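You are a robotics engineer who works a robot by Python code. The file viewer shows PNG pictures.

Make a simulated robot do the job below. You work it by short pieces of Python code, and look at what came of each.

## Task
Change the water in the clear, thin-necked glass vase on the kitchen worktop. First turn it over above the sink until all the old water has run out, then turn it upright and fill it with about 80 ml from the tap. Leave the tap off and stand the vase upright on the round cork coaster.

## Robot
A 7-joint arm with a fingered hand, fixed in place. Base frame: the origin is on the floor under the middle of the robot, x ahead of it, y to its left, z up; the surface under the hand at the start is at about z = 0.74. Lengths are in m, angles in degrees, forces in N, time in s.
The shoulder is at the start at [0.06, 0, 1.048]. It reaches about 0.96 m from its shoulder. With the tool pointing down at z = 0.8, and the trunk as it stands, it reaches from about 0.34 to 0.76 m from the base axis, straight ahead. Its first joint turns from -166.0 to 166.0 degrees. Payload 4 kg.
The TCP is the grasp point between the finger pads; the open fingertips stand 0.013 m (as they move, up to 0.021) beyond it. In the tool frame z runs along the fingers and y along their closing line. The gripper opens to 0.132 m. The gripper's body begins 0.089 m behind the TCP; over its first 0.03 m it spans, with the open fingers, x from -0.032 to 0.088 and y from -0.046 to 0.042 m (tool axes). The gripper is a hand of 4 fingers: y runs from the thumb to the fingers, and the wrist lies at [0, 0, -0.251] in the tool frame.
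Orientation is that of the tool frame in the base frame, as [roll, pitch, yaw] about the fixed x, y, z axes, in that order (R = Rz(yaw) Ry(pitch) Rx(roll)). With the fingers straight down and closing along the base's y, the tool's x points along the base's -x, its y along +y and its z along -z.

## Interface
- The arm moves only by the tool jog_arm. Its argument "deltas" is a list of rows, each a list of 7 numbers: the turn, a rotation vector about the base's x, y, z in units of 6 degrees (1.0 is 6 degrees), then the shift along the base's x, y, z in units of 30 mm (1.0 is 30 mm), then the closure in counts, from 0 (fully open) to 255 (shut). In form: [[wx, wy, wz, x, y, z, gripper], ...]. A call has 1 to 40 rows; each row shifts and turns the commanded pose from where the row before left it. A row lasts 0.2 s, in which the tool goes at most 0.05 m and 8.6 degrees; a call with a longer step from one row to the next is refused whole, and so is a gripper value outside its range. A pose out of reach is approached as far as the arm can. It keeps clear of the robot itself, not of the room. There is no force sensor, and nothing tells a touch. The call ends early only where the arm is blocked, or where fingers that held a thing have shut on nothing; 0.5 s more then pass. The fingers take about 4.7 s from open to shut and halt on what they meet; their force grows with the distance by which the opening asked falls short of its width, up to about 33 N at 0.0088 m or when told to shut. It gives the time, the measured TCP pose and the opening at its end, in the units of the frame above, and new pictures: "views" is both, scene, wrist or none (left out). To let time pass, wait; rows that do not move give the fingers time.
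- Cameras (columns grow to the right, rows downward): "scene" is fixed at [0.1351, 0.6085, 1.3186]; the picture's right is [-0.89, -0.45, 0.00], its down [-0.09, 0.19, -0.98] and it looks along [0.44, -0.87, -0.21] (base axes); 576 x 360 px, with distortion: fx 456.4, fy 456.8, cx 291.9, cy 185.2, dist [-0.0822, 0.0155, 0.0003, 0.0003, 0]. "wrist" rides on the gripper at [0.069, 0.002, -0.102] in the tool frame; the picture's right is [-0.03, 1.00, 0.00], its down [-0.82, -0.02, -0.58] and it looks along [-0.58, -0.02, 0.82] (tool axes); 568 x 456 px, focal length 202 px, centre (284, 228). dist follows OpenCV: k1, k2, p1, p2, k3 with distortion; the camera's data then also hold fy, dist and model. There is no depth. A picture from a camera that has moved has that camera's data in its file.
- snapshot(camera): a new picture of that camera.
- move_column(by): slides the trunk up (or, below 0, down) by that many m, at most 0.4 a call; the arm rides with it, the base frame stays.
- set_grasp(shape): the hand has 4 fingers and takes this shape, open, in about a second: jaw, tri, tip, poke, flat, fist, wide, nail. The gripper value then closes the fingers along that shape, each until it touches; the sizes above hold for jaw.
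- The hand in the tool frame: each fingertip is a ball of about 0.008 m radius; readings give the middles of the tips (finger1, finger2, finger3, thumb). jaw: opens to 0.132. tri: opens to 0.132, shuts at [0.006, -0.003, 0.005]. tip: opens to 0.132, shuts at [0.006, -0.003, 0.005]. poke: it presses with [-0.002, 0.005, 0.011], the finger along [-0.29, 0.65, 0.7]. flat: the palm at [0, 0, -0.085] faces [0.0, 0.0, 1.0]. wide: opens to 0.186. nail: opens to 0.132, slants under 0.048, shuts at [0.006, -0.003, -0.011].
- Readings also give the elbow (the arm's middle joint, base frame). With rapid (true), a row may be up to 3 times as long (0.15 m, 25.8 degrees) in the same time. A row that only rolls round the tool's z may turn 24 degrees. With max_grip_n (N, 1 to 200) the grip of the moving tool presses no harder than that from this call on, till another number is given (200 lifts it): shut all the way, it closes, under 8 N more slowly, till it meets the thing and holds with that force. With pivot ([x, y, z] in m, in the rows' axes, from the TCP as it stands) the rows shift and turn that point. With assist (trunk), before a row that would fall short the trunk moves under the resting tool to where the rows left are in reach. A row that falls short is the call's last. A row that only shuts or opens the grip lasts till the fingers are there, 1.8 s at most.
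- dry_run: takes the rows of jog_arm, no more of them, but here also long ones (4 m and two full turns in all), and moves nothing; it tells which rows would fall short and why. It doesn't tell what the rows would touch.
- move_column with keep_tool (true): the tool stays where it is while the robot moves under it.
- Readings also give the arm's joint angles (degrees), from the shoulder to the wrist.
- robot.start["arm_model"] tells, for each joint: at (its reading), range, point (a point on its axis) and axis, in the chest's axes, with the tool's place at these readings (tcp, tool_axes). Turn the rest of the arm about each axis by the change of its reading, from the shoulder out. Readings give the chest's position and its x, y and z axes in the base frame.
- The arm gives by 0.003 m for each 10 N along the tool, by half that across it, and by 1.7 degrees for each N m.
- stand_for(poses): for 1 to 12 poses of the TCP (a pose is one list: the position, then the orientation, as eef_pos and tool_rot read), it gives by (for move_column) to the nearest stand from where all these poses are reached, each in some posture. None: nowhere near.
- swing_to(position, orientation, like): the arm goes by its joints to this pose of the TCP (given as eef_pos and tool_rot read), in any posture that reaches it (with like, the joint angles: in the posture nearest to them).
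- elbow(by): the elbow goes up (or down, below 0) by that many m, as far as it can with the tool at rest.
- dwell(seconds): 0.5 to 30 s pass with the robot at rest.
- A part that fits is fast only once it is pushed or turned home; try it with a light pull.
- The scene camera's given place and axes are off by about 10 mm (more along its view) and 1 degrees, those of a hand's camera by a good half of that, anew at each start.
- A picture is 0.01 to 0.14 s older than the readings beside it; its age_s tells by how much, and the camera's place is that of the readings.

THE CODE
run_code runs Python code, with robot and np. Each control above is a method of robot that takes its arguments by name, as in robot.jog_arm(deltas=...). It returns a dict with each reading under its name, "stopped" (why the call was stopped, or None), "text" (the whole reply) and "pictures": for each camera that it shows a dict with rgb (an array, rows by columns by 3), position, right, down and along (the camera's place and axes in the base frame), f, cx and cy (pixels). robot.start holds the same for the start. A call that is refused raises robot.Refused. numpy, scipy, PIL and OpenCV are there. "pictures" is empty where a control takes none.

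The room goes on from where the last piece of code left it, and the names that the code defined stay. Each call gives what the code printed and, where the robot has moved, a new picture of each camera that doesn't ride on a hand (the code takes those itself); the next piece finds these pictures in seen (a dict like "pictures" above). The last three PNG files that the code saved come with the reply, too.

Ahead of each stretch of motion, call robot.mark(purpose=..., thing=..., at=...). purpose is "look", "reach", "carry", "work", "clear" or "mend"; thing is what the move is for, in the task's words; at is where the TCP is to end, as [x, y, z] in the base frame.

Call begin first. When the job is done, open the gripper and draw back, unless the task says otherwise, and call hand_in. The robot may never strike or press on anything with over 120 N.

Request:
begin()

```text
The code runs in /workdir/runs/start0.
time_s: 0.0
eef_pos: [0.5291, 0.0753, 1.2192]
tool_rot: [-180.0, 0.0, 179.9]
grip_width: 0.132
shape: jaw
fingertips: [[0.0183, 0.0738, 0.0051], [-0.0181, 0.0741, 0.0046], [-0.0177, -0.0737, 0.0051], [0.0191, -0.0741, 0.0051]]
joint angles: [-13.0, 18.6, -5.9, 63.6, 1.9, 97.9, -82.3]
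elbow: [0.2091, 0.033, 1.3886]
trunk travel left (down, up): [-0.493, 0.097]
chest position: [0.0004, -0.0003, 1.048]
chest axes: [[1.0, -0.0004, -0.0002], [0.0004, 1.0, -0.0001], [0.0002, 0.0001, 1.0]]
at 0 s; pictures: scene
```

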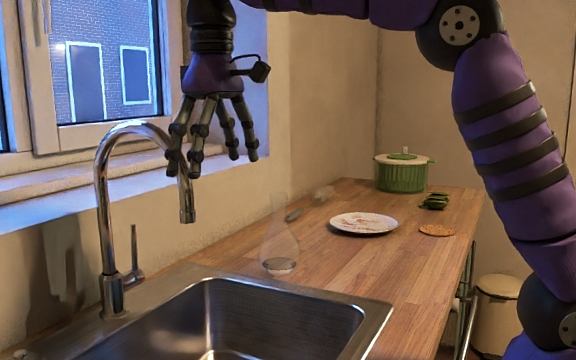

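```python
from PIL import Image
import cv2, json
print({k:v for k,v in robot.start.items() if k not in('pictures',)})
s=robot.snapshot(camera='scene'); w=robot.snapshot(camera='wrist')
S0=s['pictures']['scene']; W0=w['pictures']['wrist']
for p in (S0,W0): print({k:v for k,v in p.items() if k!='rgb'})
def save(p,name,sc=2,box=None):
    im=Image.fromarray(p['rgb'] if isinstance(p,dict) else p)
    if box: im=im.crop(box)
    im=im.resize((int(im.width*sc),int(im.height*sc)),Image.BICUBIC); im.save(name)
save(S0,'s0.png',3); save(W0,'w0.png',2.5)
```

```text
{'stopped': None, 'text': 'time_s: 0.0\neef_pos: [0.5291, 0.0753, 1.2192]\ntool_rot: [-180.0, 0.0, 179.9]\ngrip_width: 0.132\nshape: jaw\nfingertips: [[0.0183, 0.0738, 0.0051], [-0.0181, 0.0741, 0.0046], [-0.0177, -0.0737, 0.0051], [0.0191, -0.0741, 0.0051]]\njoint angles: [-13.0, 18.6, -5.9, 63.6, 1.9, 97.9, -82.3]\nelbow: [0.2091, 0.033, 1.3886]\ntrunk travel left (down, up): [-0.493, 0.097]\nchest position: [0.0004, -0.0003, 1.048]\nchest axes: [[1.0, -0.0004, -0.0002], [0.0004, 1.0, -0.0001], [0.0002, 0.0001, 1.0]]', 'time_s': 0.0, 'eef_pos': [0.5291, 0.0753, 1.2192], 'tool_rot': [-180.0, 0.0, 179.9], 'grip_width': 0.132, 'shape': 'jaw', 'fingertips': [[0.0183, 0.0738, 0.0051], [-0.0181, 0.0741, 0.0046], [-0.0177, -0.0737, 0.0051], [0.0191, -0.0741, 0.0051]], 'joint angles': [-13.0, 18.6, -5.9, 63.6, 1.9, 97.9, -82.3], 'elbow': [0.2091, 0.033, 1.3886], 'trunk travel left (down, up)': [-0.493, 0.097], 'chest position': [0.0004, -0.0003, 1.048], 'chest axes': [[1.0, -0.0004, -0.0002], [0.0004, 1.0, -0.0001], [0.0002, 0.0001, 1.0]], 'arm_model': {'at': [-13.02, 18.61, -5.85, 63.6, 1.86, 97.86, -82.29], 'range': [[-164.0, 164.0], [-84.0, 118.0], [-147.0, 147.0], [2.0, 147.0], [-164.0, 164.0], [-115.0, 115.0], [-172.0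, 172.0]], 'point': [[0.0598, 0.0, -0.1654], [0.0598, -0.0001, 0.0002], [0.0943, 0.0079, 0.1053], [0.21, 0.0307, 0.3386], [0.3085, 0.0453, 0.3903], [0.529, 0.0753, 0.4211], [0.5291, 0.0752, 0.3511]], 'axis': [[0.0002, 0.0001, -1.0], [-0.2252, 0.9743, 0.0], [0.3108, 0.0718, 0.9478], [-0.1299, 0.991, -0.0325], [0.9816, 0.1332, 0.1372], [-0.1344, 0.9909, -0.0004], [0.0004, -0.0003, -1.0]], 'slides': [False, False, False, False, False, False, False], 'tcp': [0.5291, 0.0752, 0.1697], 'tool_axes': [[-1.0, -0.0002, -0.0004], [-0.0002, 1.0, -0.0003], [0.0004, -0.0003, -1.0]]}}
{'position': array([0.1351, 0.6085, 1.3186]), 'right': array([-0.8923, -0.4514,  0.    ]), 'down': array([-0.094 ,  0.1858, -0.9781]), 'along': array([ 0.4415, -0.8727, -0.2082]), 'f': 456.4, 'cx': 291.9, 'cy': 185.2, 'fy': 456.8, 'dist': array([-0.0822,  0.0155,  0.0003,  0.0003,  0.    ]), 'model': 'radial', 'age_s': 0.033}
{'position': array([0.4597, 0.0761, 1.319 ]), 'right': array([2.570e-02, 9.997e-01, 5.000e-04]), 'down': array([ 0.8155, -0.0213,  0.5783]), 'along': array([ 0.5781, -0.0145, -0.8158]), 'f': 202.4, 'cx': 284.0, 'cy': 228.0, 'age_s': 0.02}
at 0 s; pictures: s0.png, w0.png
```

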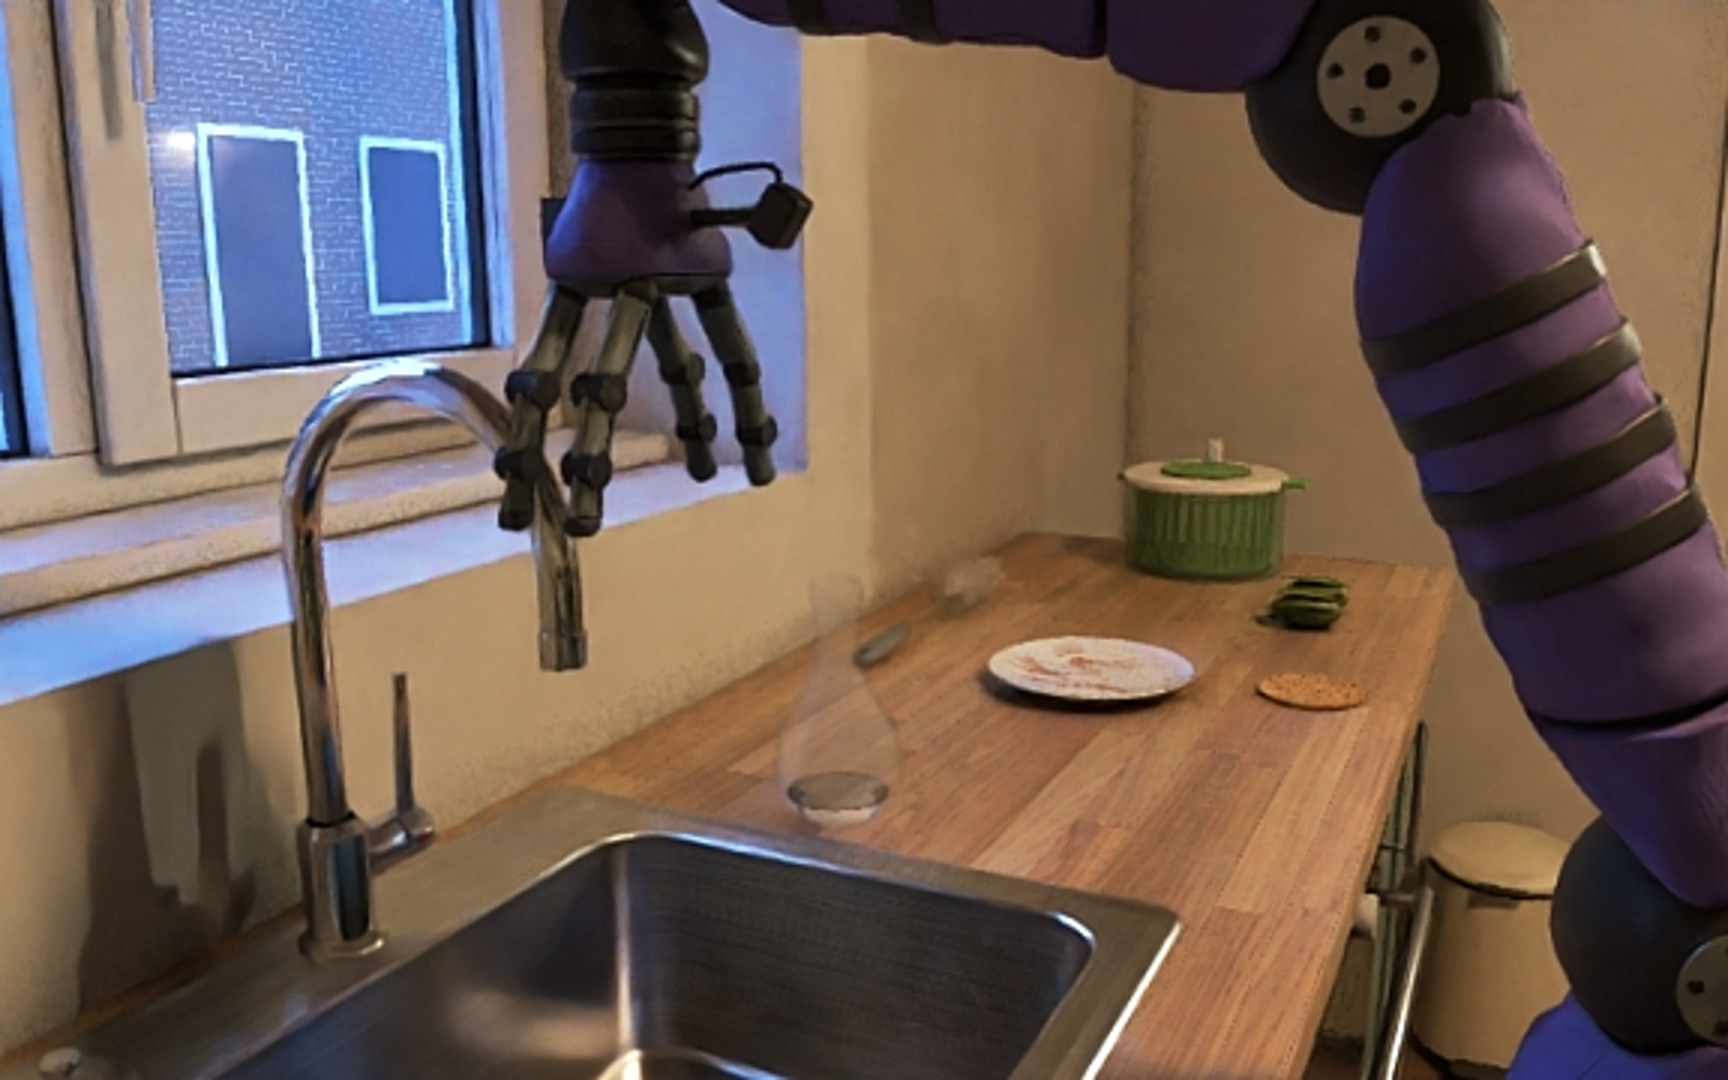

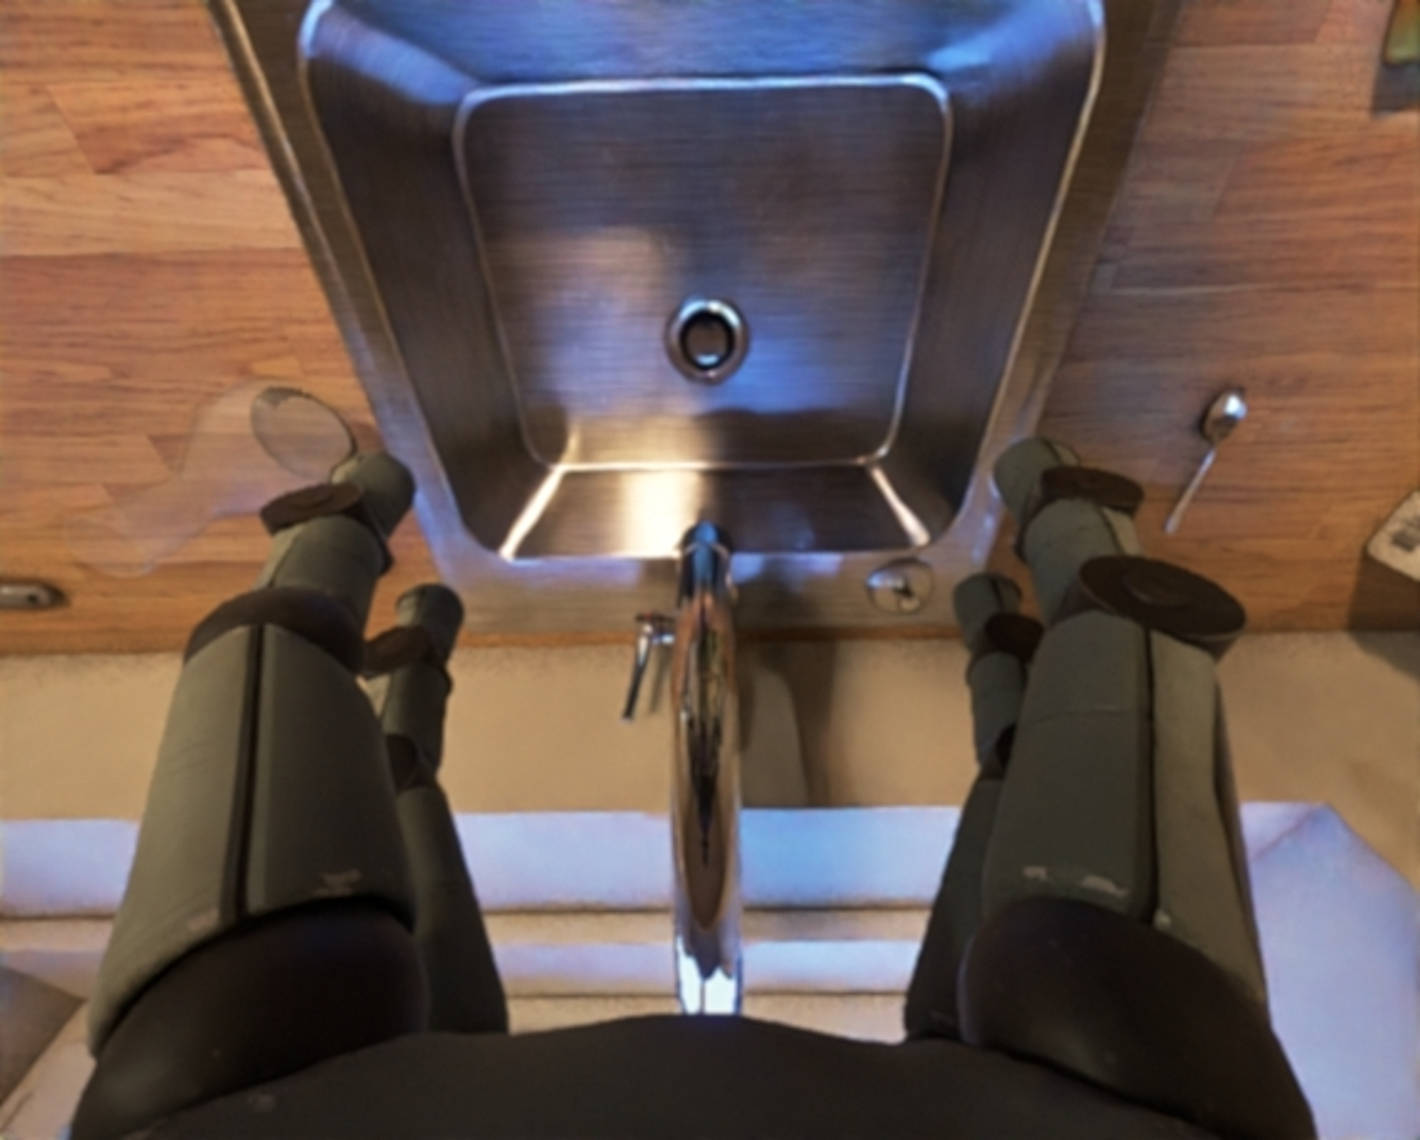

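```python
from scipy.spatial.transform import Rotation as Rot
np.set_printoptions(precision=4,suppress=True,linewidth=150)
def ray(p,u,v):
    if 'dist' in p:
        K=np.array([[p['f'],0,p['cx']],[0,p['fy'],p['cy']],[0,0,1]])
        x,y=cv2.undistortPoints(np.array([[[u,v]]],float),K,np.array(p['dist']))[0,0]
    else: x,y=(u-p['cx'])/p['f'],(v-p['cy'])/p['f']
    d=p['right']*x+p['down']*y+p['along']; return np.array(p['position']),d/np.linalg.norm(d)
def proj(p,X):
    X=np.atleast_2d(X)-p['position']; x=X@p['right'];y=X@p['down'];z=X@p['along']; x=x/z;y=y/z
    if 'dist' in p:
        k1,k2,p1,p2,k3=p['dist']; r=x*x+y*y; s=1+k1*r+k2*r*r
        x,y=x*s+2*p1*x*y+p2*(r+2*x*x),y*s+p1*(r+2*y*y)+2*p2*x*y
    return np.c_[x*p['f']+p['cx'],y*p.get('fy',p['f'])+p['cy']]
def onz(p,u,v,z):
    o,d=ray(p,u,v); return o+d*(z-o[2])/d[2]
def onax(p,u,v,ax,val):
    o,d=ray(p,u,v); return o+d*(val-o[ax])/d[ax]
def tri(*obs):
    A=np.zeros((3,3));b=np.zeros(3);rs=[ray(*o) for o in obs]
    for o,d in rs:
        M=np.eye(3)-np.outer(d,d);A+=M;b+=M@o
    X=np.linalg.solve(A,b)
    return X,[round(float(np.linalg.norm(np.cross(X-o,d))),4) for o,d in rs]
def crop(p,name,box,sc=8,grid=10,gain=None):
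    a=p['rgb'] if isinstance(p,dict) else p
    x0,y0,x1,y1=box
    c=a[y0:y1,x0:x1].astype(np.float32)
    if gain: c=np.clip((c-c.mean((0,1)))*gain+128,0,255)
    c=cv2.resize(c.astype(np.uint8),None,fx=sc,fy=sc,interpolation=cv2.INTER_CUBIC)
    for x in range((x0//grid+1)*grid,x1,grid):
        X=int((x-x0+.5)*sc); cv2.line(c,(X,0),(X,10),(0,255,0),1); cv2.putText(c,str(x),(X-12,22),0,0.4,(0,255,0),1)
        for y in range((y0//grid+1)*grid,y1,grid): cv2.circle(c,(X,int((y-y0+.5)*sc)),1,(0,255,0),-1)
    for y in range((y0//grid+1)*grid,y1,grid):
        Y=int((y-y0+.5)*sc); cv2.line(c,(0,Y),(10,Y),(0,255,0),1); cv2.putText(c,str(y),(12,Y+4),0,0.4,(0,255,0),1)
    Image.fromarray(c).save(name)
def avg(cam,n=6):
    ps=[robot.snapshot(camera=cam)['pictures'][cam] for _ in range(n)]
    p=dict(ps[-1]); p['rgb']=np.mean([q['rgb'].astype(float) for q in ps],0).round().astype(np.uint8); return p
S0=avg('scene',4); W0=avg('wrist',4)
crop(S0,'a.png',(235,180,325,285),10,gain=2.5)
crop(S0,'b.png',(85,170,215,330),7)
crop(W0,'c.png',(10,135,160,250),8,gain=2)
print('lever tip',tri((S0,400/3,676/3),(W0,628/2.5,718/2.5)))
print('spout',tri((S0,562/3,665/3),(W0,706/2.5,540/2.5)))
print('water',tri((S0,838/3,790/3),(W0,303/2.5,432/2.5)))
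print('mouth',tri((S0,836/3,582/3),(W0,112/2.5,545/2.5)))
print('knob',tri((S0,60/3,1060/3),(W0,900/2.5,587/2.5)))
```

```text
lever tip (array([0.782 , 0.0037, 1.0627]), [0.0002, 0.0002])
spout (array([0.5888, 0.0716, 1.1141]), [0.0014, 0.0014])
water (array([ 0.5949, -0.2442,  0.9328]), [0.003, 0.003])
mouth (array([ 0.596 , -0.2416,  1.0936]), [0.0013, 0.0013])
knob (array([0.7705, 0.2583, 0.9259]), [0.0062, 0.0062])
at 0 s; pictures: a.png, b.png, c.png
```

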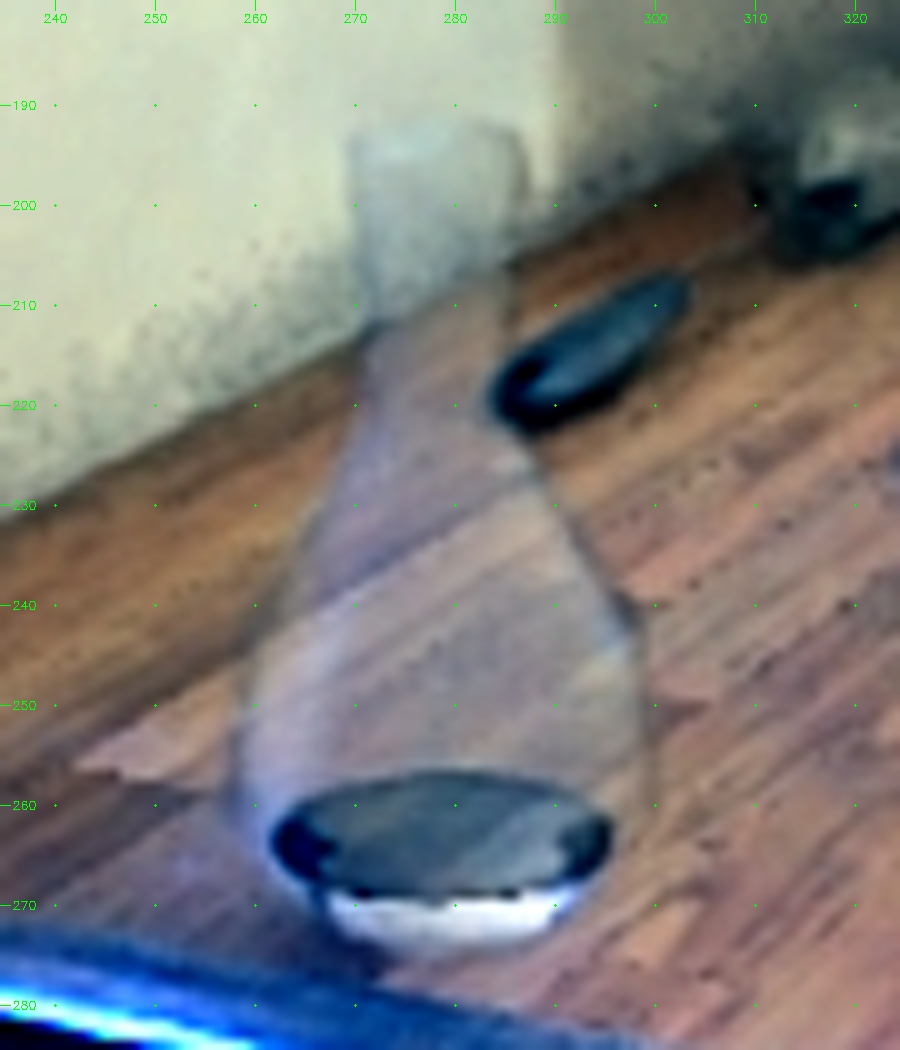

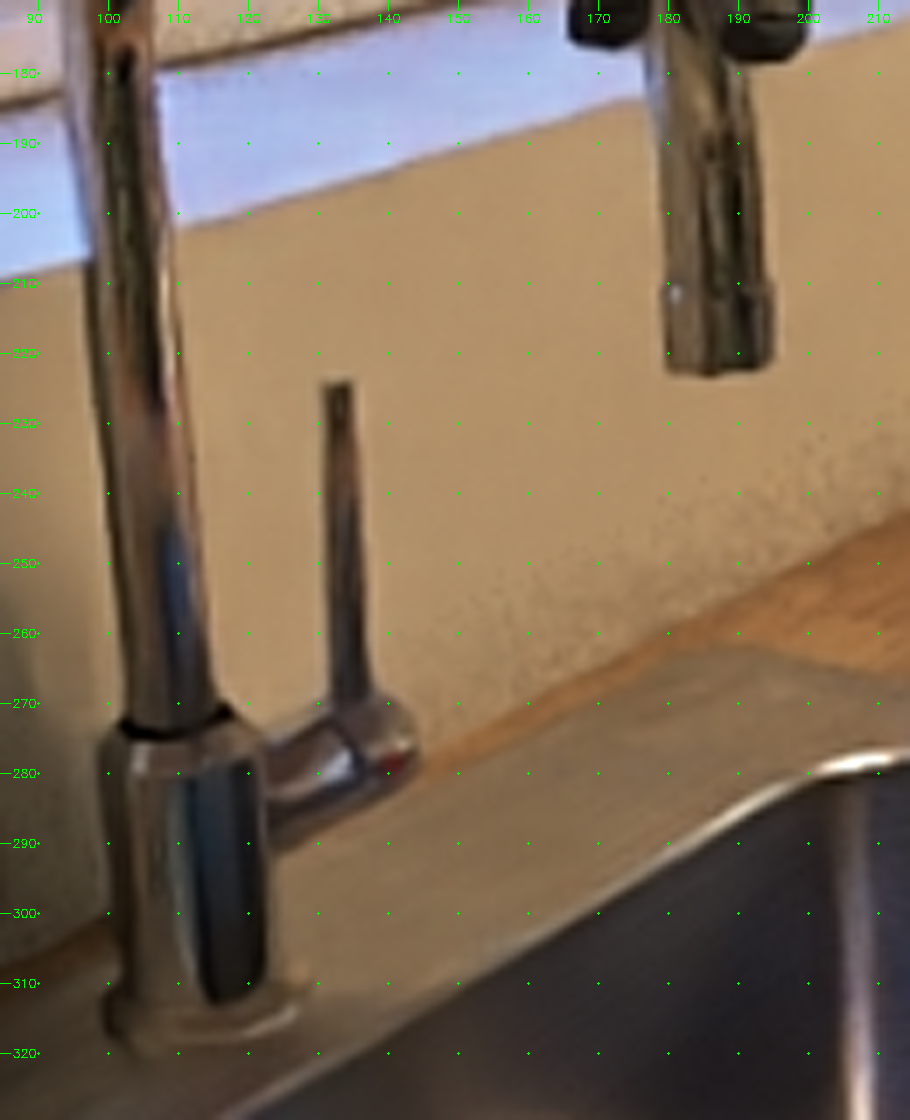

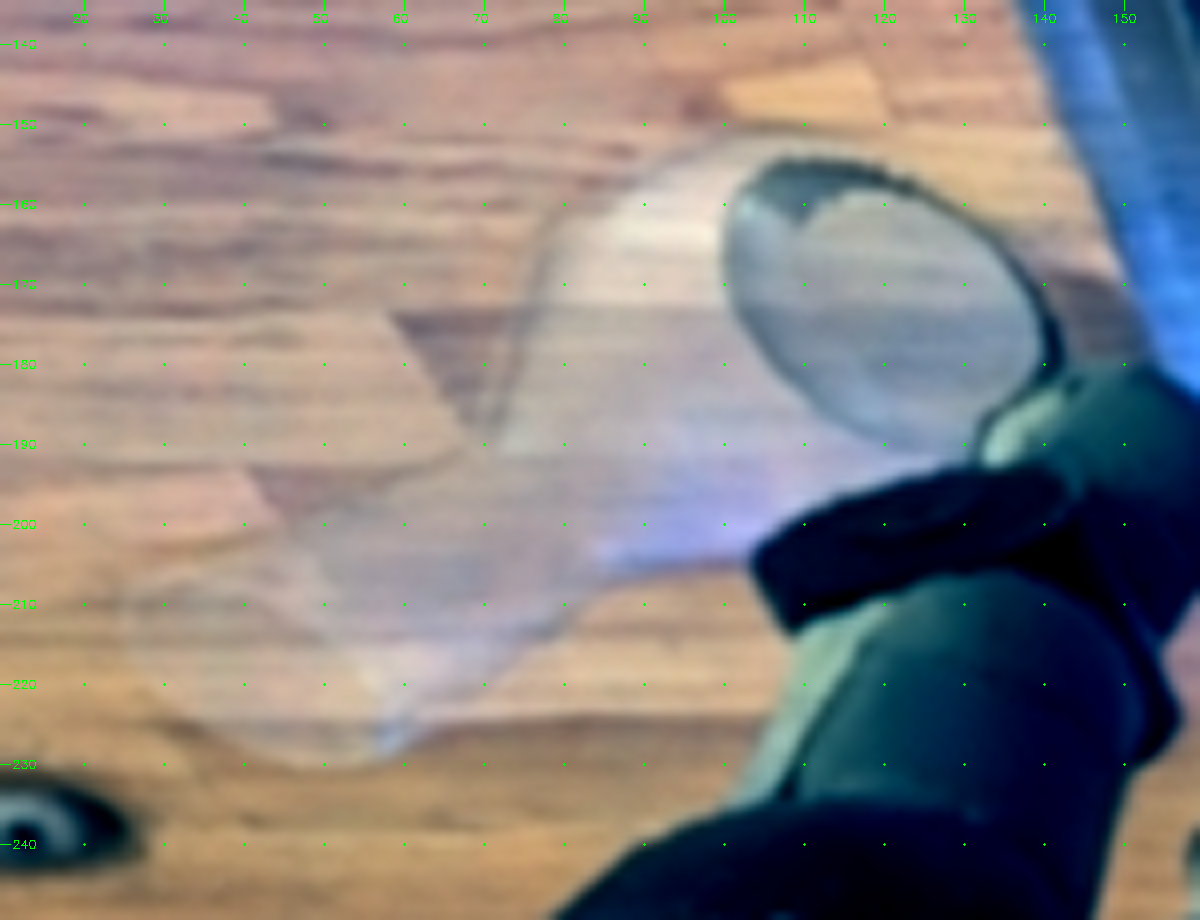

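```python
crop(S0,'a.png',(110,255,155,300),20,grid=5)
crop(W0,'b.png',(235,195,315,300),10)
crop(W0,'c.png',(255,108,311,164),14)
print('drain',onz(W0,282.5,135.5,0.74), onz(W0,266,135.5,0.74),onz(W0,299,135.5,0.74))
for n,(u,v) in dict(fl=(470,95),fr=(940,80),bl=(550,465),br=(880,460)).items(): print('floor',n,onz(W0,u/2.5,v/2.5,0.74))
for n,(u,v) in dict(l=(305,50),r=(1103,40),bl=(510,558),br=(925,550),l2=(440,470),wall=(560,652)).items(): print('rim',n,onz(W0,u/2.5,v/2.5,0.915))
for z in (0.90,0.915):
  for n,(u,v) in dict(coaster=(1312,690),cl=(1257,688),cr=(1367,692),plate=(1091,675),pl=(988,675),pr=(1196,675),sinkc=(1178,915),sinkb=(565,787),edge=(1456,570),edge2=(1310,1070),rimf=(1040,1075),vbase=(838,808)).items(): print(z,n,onz(S0,u/3-.33,v/3-.33,z))
print('sill',onax(W0,560/2.5,815/2.5,0,0.83),onax(S0,70,203/1+2,0,0.83))
R0=Rot.from_euler('xyz',robot.start['tool_rot'],degrees=True).as_matrix()
tips=np.array(robot.start['fingertips'])@R0.T+robot.start['eef_pos']
print(proj(S0,tips)*3+1,proj(W0,tips)*2.5)
```

```text
drain [0.5697 0.0696 0.74  ] [0.5686 0.0259 0.74  ] [0.5708 0.1133 0.74  ]
floor fl [ 0.3746 -0.1236  0.74  ]
floor fr [0.3755 0.2699 0.74  ]
floor bl [ 0.7076 -0.1257  0.74  ]
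floor br [0.7115 0.2766 0.74  ]
rim l [ 0.3793 -0.151   0.915 ]
rim r [0.3869 0.299  0.915 ]
rim bl [ 0.7268 -0.1231  0.915 ]
rim br [0.728  0.2742 0.915 ]
rim l2 [ 0.6348 -0.16    0.915 ]
rim wall [ 0.8527 -0.0997  0.915 ]
0.9 coaster [ 0.3361 -0.7664  0.9   ]
0.9 cl [ 0.3881 -0.7485  0.9   ]
0.9 cr [ 0.2844 -0.7841  0.9   ]
0.9 plate [ 0.5543 -0.7169  0.9   ]
0.9 pl [ 0.6509 -0.6687  0.9   ]
0.9 pr [ 0.4554 -0.7659  0.9   ]
0.9 sinkc [ 0.3312 -0.2208  0.9   ]
0.9 sinkb [ 0.8409 -0.2179  0.9   ]
0.9 edge [ 0.2458 -1.4371  0.9   ]
0.9 edge2 [ 0.2198 -0.0732  0.9   ]
0.9 rimf [ 0.3489 -0.0063  0.9   ]
0.9 vbase [ 0.6199 -0.2821  0.9   ]
0.915 coaster [ 0.3289 -0.7171  0.915 ]
0.915 cl [ 0.379  -0.6999  0.915 ]
0.915 cr [ 0.279  -0.7342  0.915 ]
0.915 plate [ 0.5393 -0.6694  0.915 ]
0.915 pl [ 0.6324 -0.6229  0.915 ]
0.915 pr [ 0.4439 -0.7166  0.915 ]
0.915 sinkc [ 0.3242 -0.1911  0.915 ]
0.915 sinkb [ 0.8156 -0.1883  0.915 ]
0.915 edge [ 0.2418 -1.3638  0.915 ]
0.915 edge2 [ 0.2168 -0.0488  0.915 ]
0.915 rimf [0.3413 0.0157 0.915 ]
0.915 vbase [ 0.6025 -0.2502  0.915 ]
sill [ 0.83   -0.0471  1.1134] [0.83   0.1026 1.1201]
[[580.1852 513.7979]
 [515.1041 506.2899]
 [702.8209 464.7267]
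 [761.722  469.087 ]] [[1039.2859  479.372 ]
 [ 993.2753  605.7691]
 [ 442.7457  613.7837]
 [ 387.9952  490.5793]]
at 0 s; pictures: a.png, b.png, c.png
```

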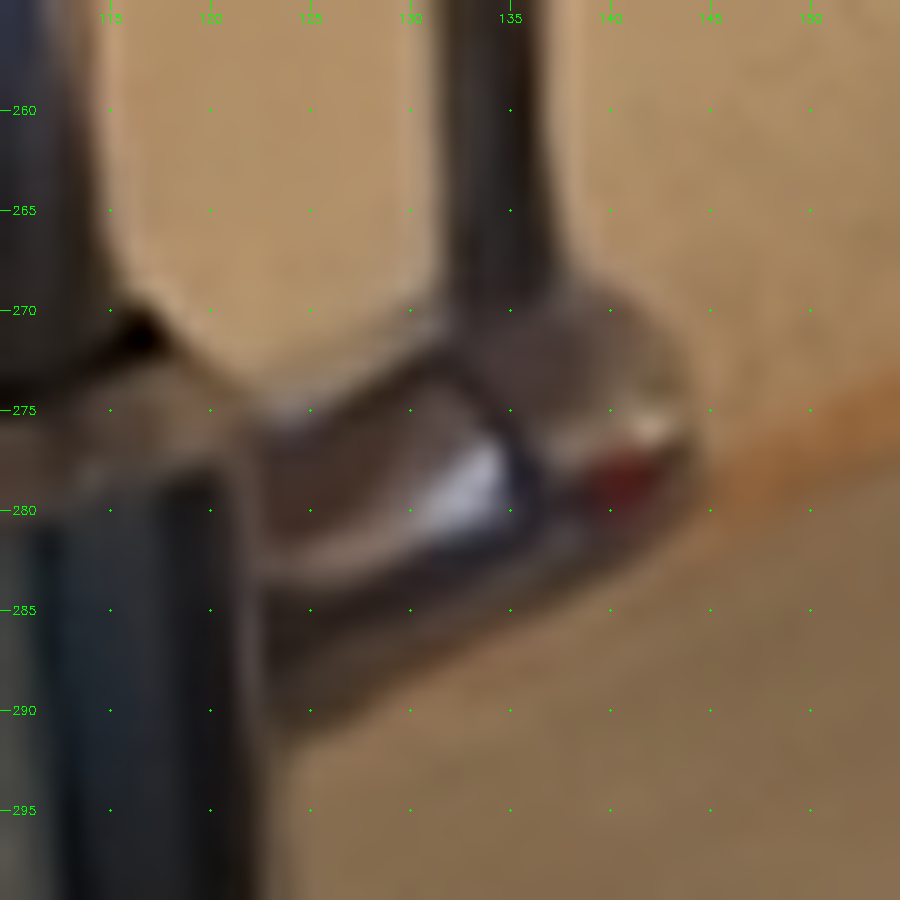

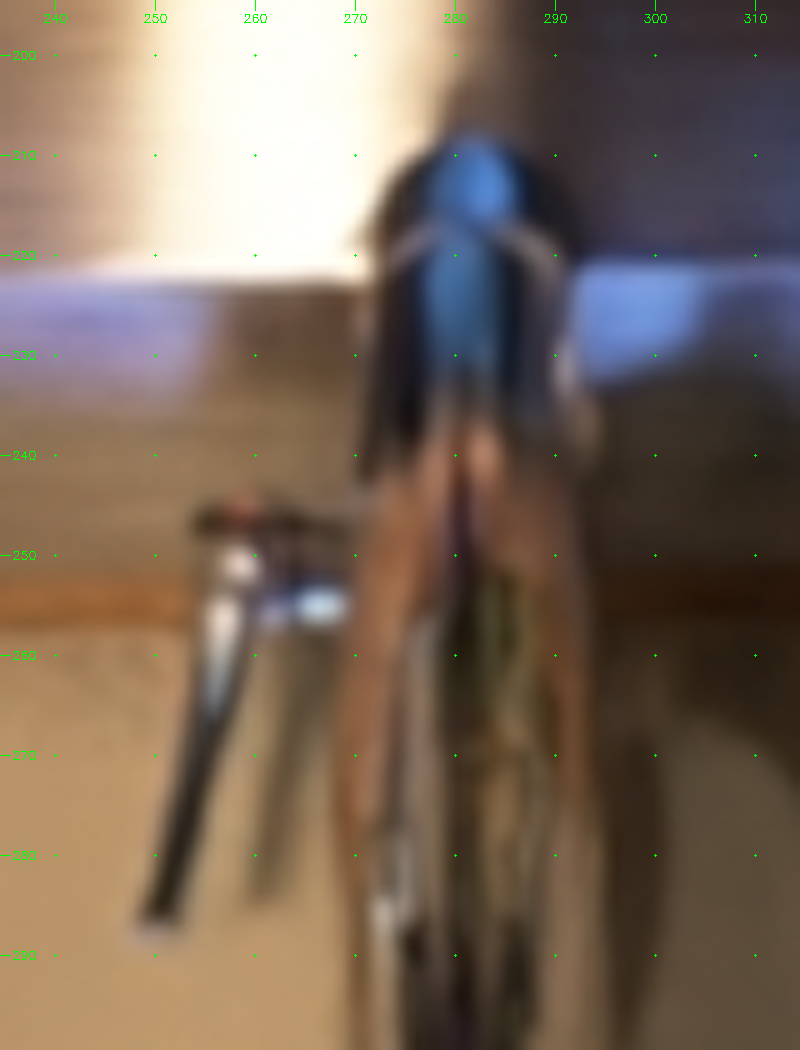

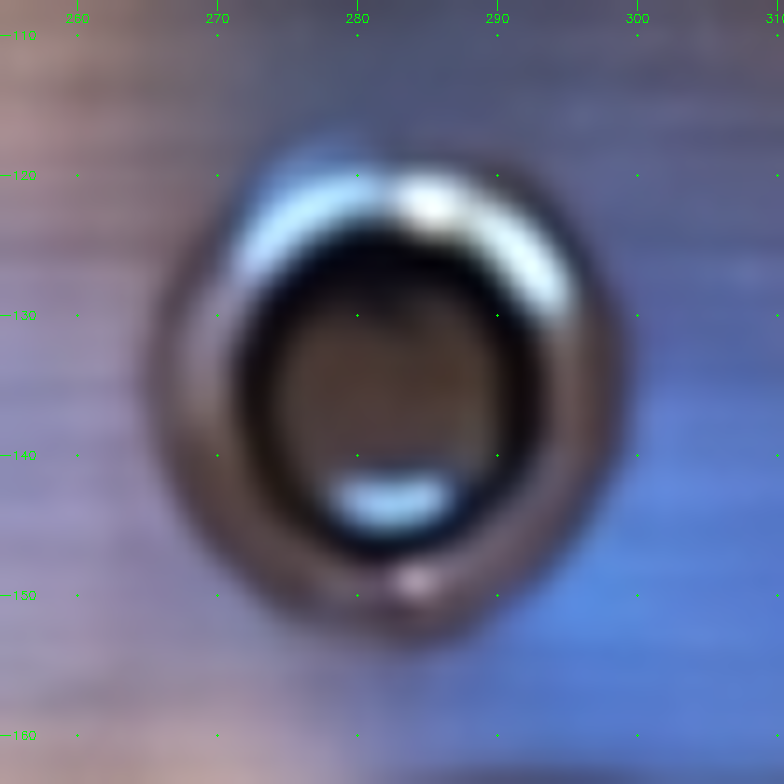

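```python
from scipy.spatial.transform import Slerp
from scipy.optimize import least_squares
AM=robot.start['arm_model']
def fk(q,cz=1.048):
    R=np.eye(3);t=np.zeros(3);pts=[]
    for i in range(7):
        p=np.array(AM['point'][i]);a=np.array(AM['axis'][i]);a=a/np.linalg.norm(a)
        pts.append(R@p+t+[0,0,cz])
        Ri=Rot.from_rotvec(a*np.radians(q[i]-AM['at'][i])).as_matrix()
        t=t+R@(p-Ri@p);R=R@Ri
    return R@np.array(AM['tcp'])+t+[0,0,cz],R@np.array(AM['tool_axes']).T,np.array(pts)
def ori(yaw,th,roll=0):
    # tool z: heading yaw, th below horizontal; roll 0 = camera on top
    B=np.array([[0,0,1],[0,-1,0],[1,0,0]],float)
    return Rot.from_euler('z',yaw,degrees=True).as_matrix()@Rot.from_euler('y',th,degrees=True).as_matrix()@B@Rot.from_euler('z',roll,degrees=True).as_matrix()
rng=np.array(AM['range'])
def ik(p,R,q0,cz=1.048):
    def f(q):
        P,Q,pts=fk(q,cz); return np.r_[(P-p)*1000,Rot.from_matrix(Q@R.T).as_rotvec()*300,(q-q0)*0.02,q[2]*0.01]
    r=least_squares(f,np.clip(q0,rng[:,0]+.1,rng[:,1]-.1),bounds=(rng[:,0],rng[:,1])); return r.x,np.abs(r.fun[:6]).max()
def rows_from(p0,R0,poses):
    rows=[]
    for p,R,g in poses:
        rows.append([*(Rot.from_matrix(R@R0.T).as_rotvec(degrees=True)/6),*((np.array(p)-p0)/0.03),float(g)]);p0=np.array(p);R0=R
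    return [[float(x) for x in r] for r in rows]
print(ori(0,90,180).round(2))
def sim(keys,q,cz=1.048,n=6):
    out=[]
    for a,b in zip(keys[:-1],keys[1:]):
        a=np.array(a,float);b=np.array(b,float)
        for s in np.linspace(0,1,n+1)[1:]:
            k=a+(b-a)*s; q,e=ik(k[:3],ori(*k[3:6]),q,cz)
        print(b,q.round(0),round(e,1),'elbow',fk(q,cz)[2][3].round(2),'wrist',fk(q,cz)[2][5].round(2))
    return q
for sg in (1,-1):
    keys=[[.529,.075,1.219,0,90,180*sg],[.50,-.2,1.12,-15,30,0],[.595,-.243,1.057,-15,27,0],[.54,-.02,1.10,25,27,0],[.53,0,1.0,30,20,130*sg],[.53,0,1.04,35,-10,180*sg],[.54,0.02,1.0,30,27,0],[.589,.072,.882,30,27,0],[.782,.004,1.05,30,50,0],[.589,.072,.882,30,27,0],[.52,-.05,1.1,10,27,0],[.33,-.72,1.057,-65,27,0]]
    sim(keys,np.array(AM['at'])); print()
```

```text
[[-1. -0.  0.]
 [-0.  1.  0.]
 [-0. -0. -1.]]
[  0.5   -0.2    1.12 -15.    30.     0.  ] [ -49.  -26.  -65.  136. -117.   14. -172.] 0.0 elbow [-0.01 -0.13  1.39] wrist [ 0.29 -0.14  1.25]
[  0.595  -0.243   1.057 -15.     27.      0.   ] [ -87.  -47.  -95.  126. -135.   33. -172.] 0.0 elbow [ 0.08 -0.27  1.3 ] wrist [ 0.38 -0.19  1.17]
[ 0.54 -0.02  1.1  25.   27.    0.  ] [ -79.  -39.  -79.  134. -141.    1. -172.] 0.0 elbow [ 0.05 -0.23  1.34] wrist [ 0.34 -0.11  1.21]
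[  0.53   0.     1.    30.    20.   130.  ] [ -91.  -84.  -85.  143. -133.   30.  -84.] 0.0 elbow [ 0.1  -0.37  1.09] wrist [ 0.33 -0.12  1.09]
[  0.53   0.     1.04  35.   -10.   180.  ] [ -86.  -84.  -85.  139. -164.    9.   -8.] 54.1 elbow [ 0.07 -0.37  1.09] wrist [ 0.33 -0.16  1.09]
[ 0.54  0.02  1.   30.   27.    0.  ] [ -96.  -53.  -94.  141. -164.   17. -164.] 0.0 elbow [ 0.13 -0.29  1.27] wrist [ 0.35 -0.09  1.11]
[ 0.589  0.072  0.882 30.    27.     0.   ] [-119.  -68. -109.  134. -164.   34. -172.] 16.7 elbow [ 0.26 -0.29  1.17] wrist [ 0.4  -0.03  1.02]
[ 0.782  0.004  1.05  30.    50.     0.   ] [-150.  -40. -147.   77. -164.  -33. -142.] 22.1 elbow [ 0.3  -0.11  1.31] wrist [ 0.62 -0.1   1.22]
[ 0.589  0.072  0.882 30.    27.     0.   ] [-119.  -68. -109.  134. -164.   34. -172.] 16.7 elbow [ 0.26 -0.29  1.17] wrist [ 0.4  -0.03  1.02]
[ 0.52 -0.05  1.1  10.   27.    0.  ] [ -72.  -39.  -69.  141. -130.   18. -172.] 0.0 elbow [ 0.02 -0.22  1.34] wrist [ 0.3  -0.09  1.21]
[  0.33   -0.72    1.057 -65.     27.      0.   ] [ -82.  -43. -138.   87. -122.   15. -172.] 0.0 elbow [ 0.05 -0.27  1.3 ] wrist [ 0.24 -0.52  1.17]

[  0.5   -0.2    1.12 -15.    30.     0.  ] [-37. -17. -59. 136.  23.  -7.  52.] 0.0 elbow [ 0.01 -0.08  1.41] wrist [ 0.29 -0.14  1.25]
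[  0.595  -0.243   1.057 -15.     27.      0.   ] [ -90.  -35. -104.  126.   32.  -25.   29.] 0.0 elbow [ 0.1  -0.22  1.34] wrist [ 0.38 -0.18  1.17]
[ 0.54 -0.02  1.1  25.   27.    0.  ] [-79. -39. -79. 134.  33.  -1.  14.] 0.0 elbow [ 0.05 -0.23  1.34] wrist [ 0.34 -0.11  1.21]
[   0.53    0.      1.     30.     20.   -130.  ] [ -94.  -49. -103.  143.  -32.  -23.  -71.] 0.0 elbow [ 0.11 -0.28  1.29] wrist [ 0.33 -0.12  1.09]
[   0.53    0.      1.04   35.    -10.   -180.  ] [ -90.  -84. -104.  141.  -62.  -28. -125.] 0.0 elbow [ 0.1  -0.37  1.08] wrist [ 0.33 -0.14  1.  ]
[ 0.54  0.02  1.   30.   27.    0.  ] [-98. -81. -81. 141.  58. -38. -38.] 0.0 elbow [ 0.14 -0.36  1.11] wrist [ 0.35 -0.09  1.11]
[ 0.589  0.072  0.882 30.    27.     0.   ] [-114.  -84. -103.  135.   21.  -38.  -13.] 0.0 elbow [ 0.24 -0.32  1.08] wrist [ 0.39 -0.04  1.  ]
[ 0.782  0.004  1.05  30.    50.     0.   ] [-140.  -81.  -70.   69.   91.  -72.  -88.] 0.0 elbow [ 0.36 -0.21  1.12] wrist [ 0.64 -0.08  1.24]
[ 0.589  0.072  0.882 30.    27.     0.   ] [-114.  -84. -103.  135.   21.  -38.  -13.] 0.0 elbow [ 0.24 -0.32  1.08] wrist [ 0.39 -0.04  1.  ]
[ 0.52 -0.05  1.1  10.   27.    0.  ] [-91. -75. -60. 141.  70. -57. -27.] 0.0 elbow [ 0.1  -0.35  1.16] wrist [ 0.3  -0.09  1.21]
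[  0.33   -0.72    1.057 -65.     27.      0.   ] [-68. -84. -78.  87.  51. -56. -39.] 0.0 elbow [-0.04 -0.35  1.09] wrist [ 0.24 -0.52  1.17]
at 0 s; pictures: none, as the robot has not moved
```

```python
P0=np.array(robot.start['eef_pos'])
def keyrows(keys,p0=None,R0_=None,maxang=80):
    poses=[]
    for a,b in zip(keys[:-1],keys[1:]):
        a=np.array(a,float);b=np.array(b,float)
        n=max(1,int(np.ceil(np.abs(b-a)[3:6].max()/maxang)))
        for s in np.linspace(0,1,n+1)[1:]:
            k=a+(b-a)*s; poses.append((k[:3],ori(*k[3:6]),0))
    return rows_from(np.array(keys[0][:3]),ori(*keys[0][3:6]),poses)
for sg in (1,-1):
    keys=[[*P0,0,90,180*sg],[.50,-.2,1.12,-15,30,0],[.595,-.243,1.057,-15,27,0],[.54,-.02,1.10,25,27,0],[.53,0,1.0,30,20,130*sg],[.53,0,1.04,35,-10,180*sg],[.54,0.02,1.0,30,27,0],[.589,.072,.882,30,27,0],[.782,.004,1.05,30,50,0]]
    try:
        r=robot.dry_run(deltas=keyrows(keys)); print(r)
    except robot.Refused as e: print(e)
```

```text
{'stopped': None, 'text': 'would fall short: row 3, 4, 5, 6, 8, 9, 10, 12, 13 (row 3: joint 7 at its end (1 is at the shoulder); short by 0.054 m and 34.0 degrees; another posture of the arm reaches the last pose; with assist the robot looks for a place from which the rows are in reach)\nfingertips at the last pose, as now bent (base frame): [[0.834, -0.052, 1.056], [0.81, -0.065, 1.033], [0.736, 0.063, 1.033], [0.76, 0.077, 1.056]]', 'would fall short': 'row 3, 4, 5, 6, 8, 9, 10, 12, 13 (row 3: joint 7 at its end (1 is at the shoulder); short by 0.054 m and 34.0 degrees; another posture of the arm reaches the last pose; with assist the robot looks for a place from which the rows are in reach)', 'fingertips at the last pose, as now bent (base frame)': [[0.834, -0.052, 1.056], [0.81, -0.065, 1.033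], [0.736, 0.063, 1.033], [0.76, 0.077, 1.056]], 'pictures': {}}
{'stopped': None, 'text': 'every row is in reach\nfingertips at the last pose, as now bent (base frame): [[0.834, -0.052, 1.056], [0.81, -0.065, 1.033], [0.736, 0.063, 1.033], [0.76, 0.077, 1.056]]', 'every row is in reach': '', 'fingertips at the last pose, as now bent (base frame)': [[0.834, -0.052, 1.056], [0.81, -0.065, 1.033], [0.736, 0.063, 1.033], [0.76, 0.077, 1.056]], 'pictures': {}}
at 0 s; pictures: scene
```

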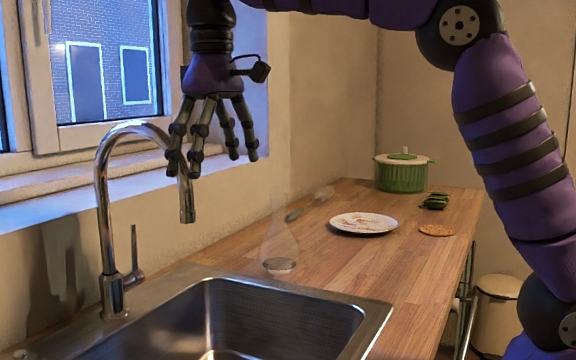

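```python
from scipy.interpolate import PchipInterpolator, CubicSpline
ST=dict(key=np.array([*P0,0,90,-180.,0]),last=robot.start)   # x y z yaw th roll closure
def path(keys,vmax=0.035,wmax=7.5,ramp=3,start=None,rollmax=None):
    K=np.array([ST['key'] if start is None else start]+[list(k) for k in keys],float)
    seg=[max(np.linalg.norm(b[:3]-a[:3])/vmax,np.abs(b-a)[3:6].max()/wmax,1e-3) for a,b in zip(K[:-1],K[1:])]
    t=np.r_[0,np.cumsum(seg)]
    f=PchipInterpolator(t,K) if len(K)>2 else (lambda s:K[0]+np.outer(np.atleast_1d(s)/t[-1],K[1]-K[0]))
    ss=np.linspace(0,t[-1],400);D=f(ss);Rs=Rot.from_matrix(np.array([ori(*k[3:6]) for k in D]))
    c=np.maximum(np.linalg.norm(np.diff(D[:,:3],axis=0),axis=1)/vmax,np.degrees((Rs[1:]*Rs[:-1].inv()).magnitude())/wmax)
    C=np.r_[0,np.cumsum(c+1e-9)]
    n=1
    while True:
        v=np.array([min(1,(i+1)/(ramp+1),(n-i)/(ramp+1)) for i in range(n)])
        if v.sum()>=C[-1]: break
        n+=1
    return f(np.interp(np.cumsum(v)/v.sum()*C[-1],C,ss))
def torows(D,start=None):
    k=ST['key'] if start is None else start
    return rows_from(k[:3],ori(*k[3:6]),[(d[:3],ori(*d[3:6]),np.clip(d[6],0,255)) for d in D])
TAP=[(np.array([.589,.072,z]),.013) for z in np.arange(1.114,1.171,.008)]+[(np.array([.686-.097*np.cos(a),.072,1.17+.097*np.sin(a)]),.012) for a in np.linspace(0,np.pi,40)]+[(np.array([.783,.072,z]),.012 if z>1 else .023) for z in np.arange(.92,1.17,.008)]
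def handpts(k):
    h=0.008+0.066*(1-k[6]/255);L=[]
    for sx in (-1,1):
        for sy in (-1,1):
            L+=[([.018*sx,h*sy,.008],.009),([.018*sx,h*sy,-.015],.013),([.018*sx,max(h,.04)*sy,-.045],.014),([.018*sx,.035*sy,-.08],.016),([.015*sx,.026*sy,-.11],.021)]
    L+=[([0,0,z],.036) for z in (-.14,-.17,-.2)]+[([0,0,-.251],.05),([.072,0,-.106],.022),([.06,0,-.13],.012)]
    R=ori(*k[3:6]);return np.array([R@np.array(p)+k[:3] for p,r in L]),np.array([r for p,r in L])
def clear(D,obs=None):
    obs=obs or TAP
    T=np.array([p for p,r in obs]);Tr=np.array([r for p,r in obs]);o=[]
    for k in D:
        P,r=handpts(k);o.append((np.linalg.norm(P[:,None]-T[None],axis=2)-r[:,None]-Tr[None]).min())
    return np.array(o).round(3)
LOG=[]
def go(D,views='both',**kw):
    r=robot.jog_arm(deltas=torows(D),views=views,**kw) if views else robot.jog_arm(deltas=torows(D),**kw)
    ST['key']=np.array(D[-1],float);ST['last']=r;LOG.append(r)
    Rm=Rot.from_euler('xyz',r['tool_rot'],degrees=True).as_matrix()
    print('t',r['time_s'],'stopped',r['stopped'],'pos',r['eef_pos'],'err',(np.array(r['eef_pos'])-D[-1][:3]).round(4),Rot.from_matrix(Rm@ori(*D[-1][3:6]).T).as_rotvec(degrees=True).round(2),'w',r['grip_width'],'q',r['joint angles'],'elbow',r['elbow'],'chest',r['chest position'][2])
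    return r
V=np.array([.595,-.243,1.057]);pre=V-ori(-10,26)[:,2]*.075
D=path([[.485,-.05,1.21,-3,75,-140,15],[*pre,-10,26,0,80]],wmax=8.2)
print(len(D),clear(D));print(robot.dry_run(deltas=torows(D))['text'])
```

```text
28 [0.064 0.053 0.039 0.03  0.037 0.054 0.071 0.079 0.092 0.107 0.125 0.144 0.164 0.184 0.19  0.195 0.201 0.208 0.217 0.22  0.221 0.223 0.224 0.226
 0.227 0.229 0.23  0.23 ]
every row is in reach
fingertips at the last pose, as now bent (base frame): [[0.528, -0.306, 1.102], [0.513, -0.304, 1.07], [0.538, -0.158, 1.07], [0.554, -0.161, 1.102]]
at 0 s; pictures: scene
```

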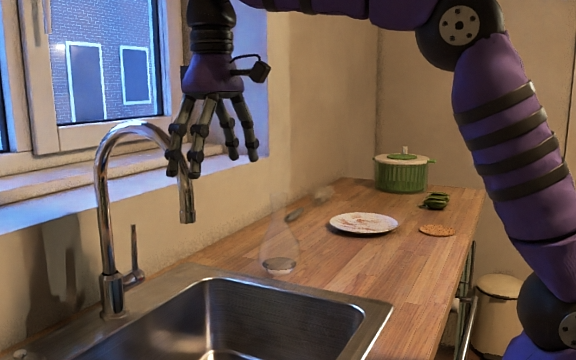

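```python
robot.mark(purpose='reach',thing='glass vase',at=V.tolist())
r=go(D)
S1=avg('scene',4);W1=avg('wrist',4);RD1=r
save(S1,'s.png',3);save(W1,'w.png',2.5)
print(r['fingertips'])
```

```text
t 6.1 stopped None pos [0.5284, -0.2326, 1.0876] err [-0.0002 -0.0013 -0.0023] [-0.16 -0.17  0.13] w 0.0885 q [-2.0, 4.6, -41.6, 133.6, 121.9, 33.4, -47.8] elbow [0.1178, -0.0212, 1.4134] chest 1.048
[[0.0186, 0.0532, 0.0051], [-0.0179, 0.0539, 0.0053], [-0.0177, -0.0531, 0.0042], [0.0176, -0.0535, 0.0046]]
at 6 s; pictures: scene, s.png, w.png
```

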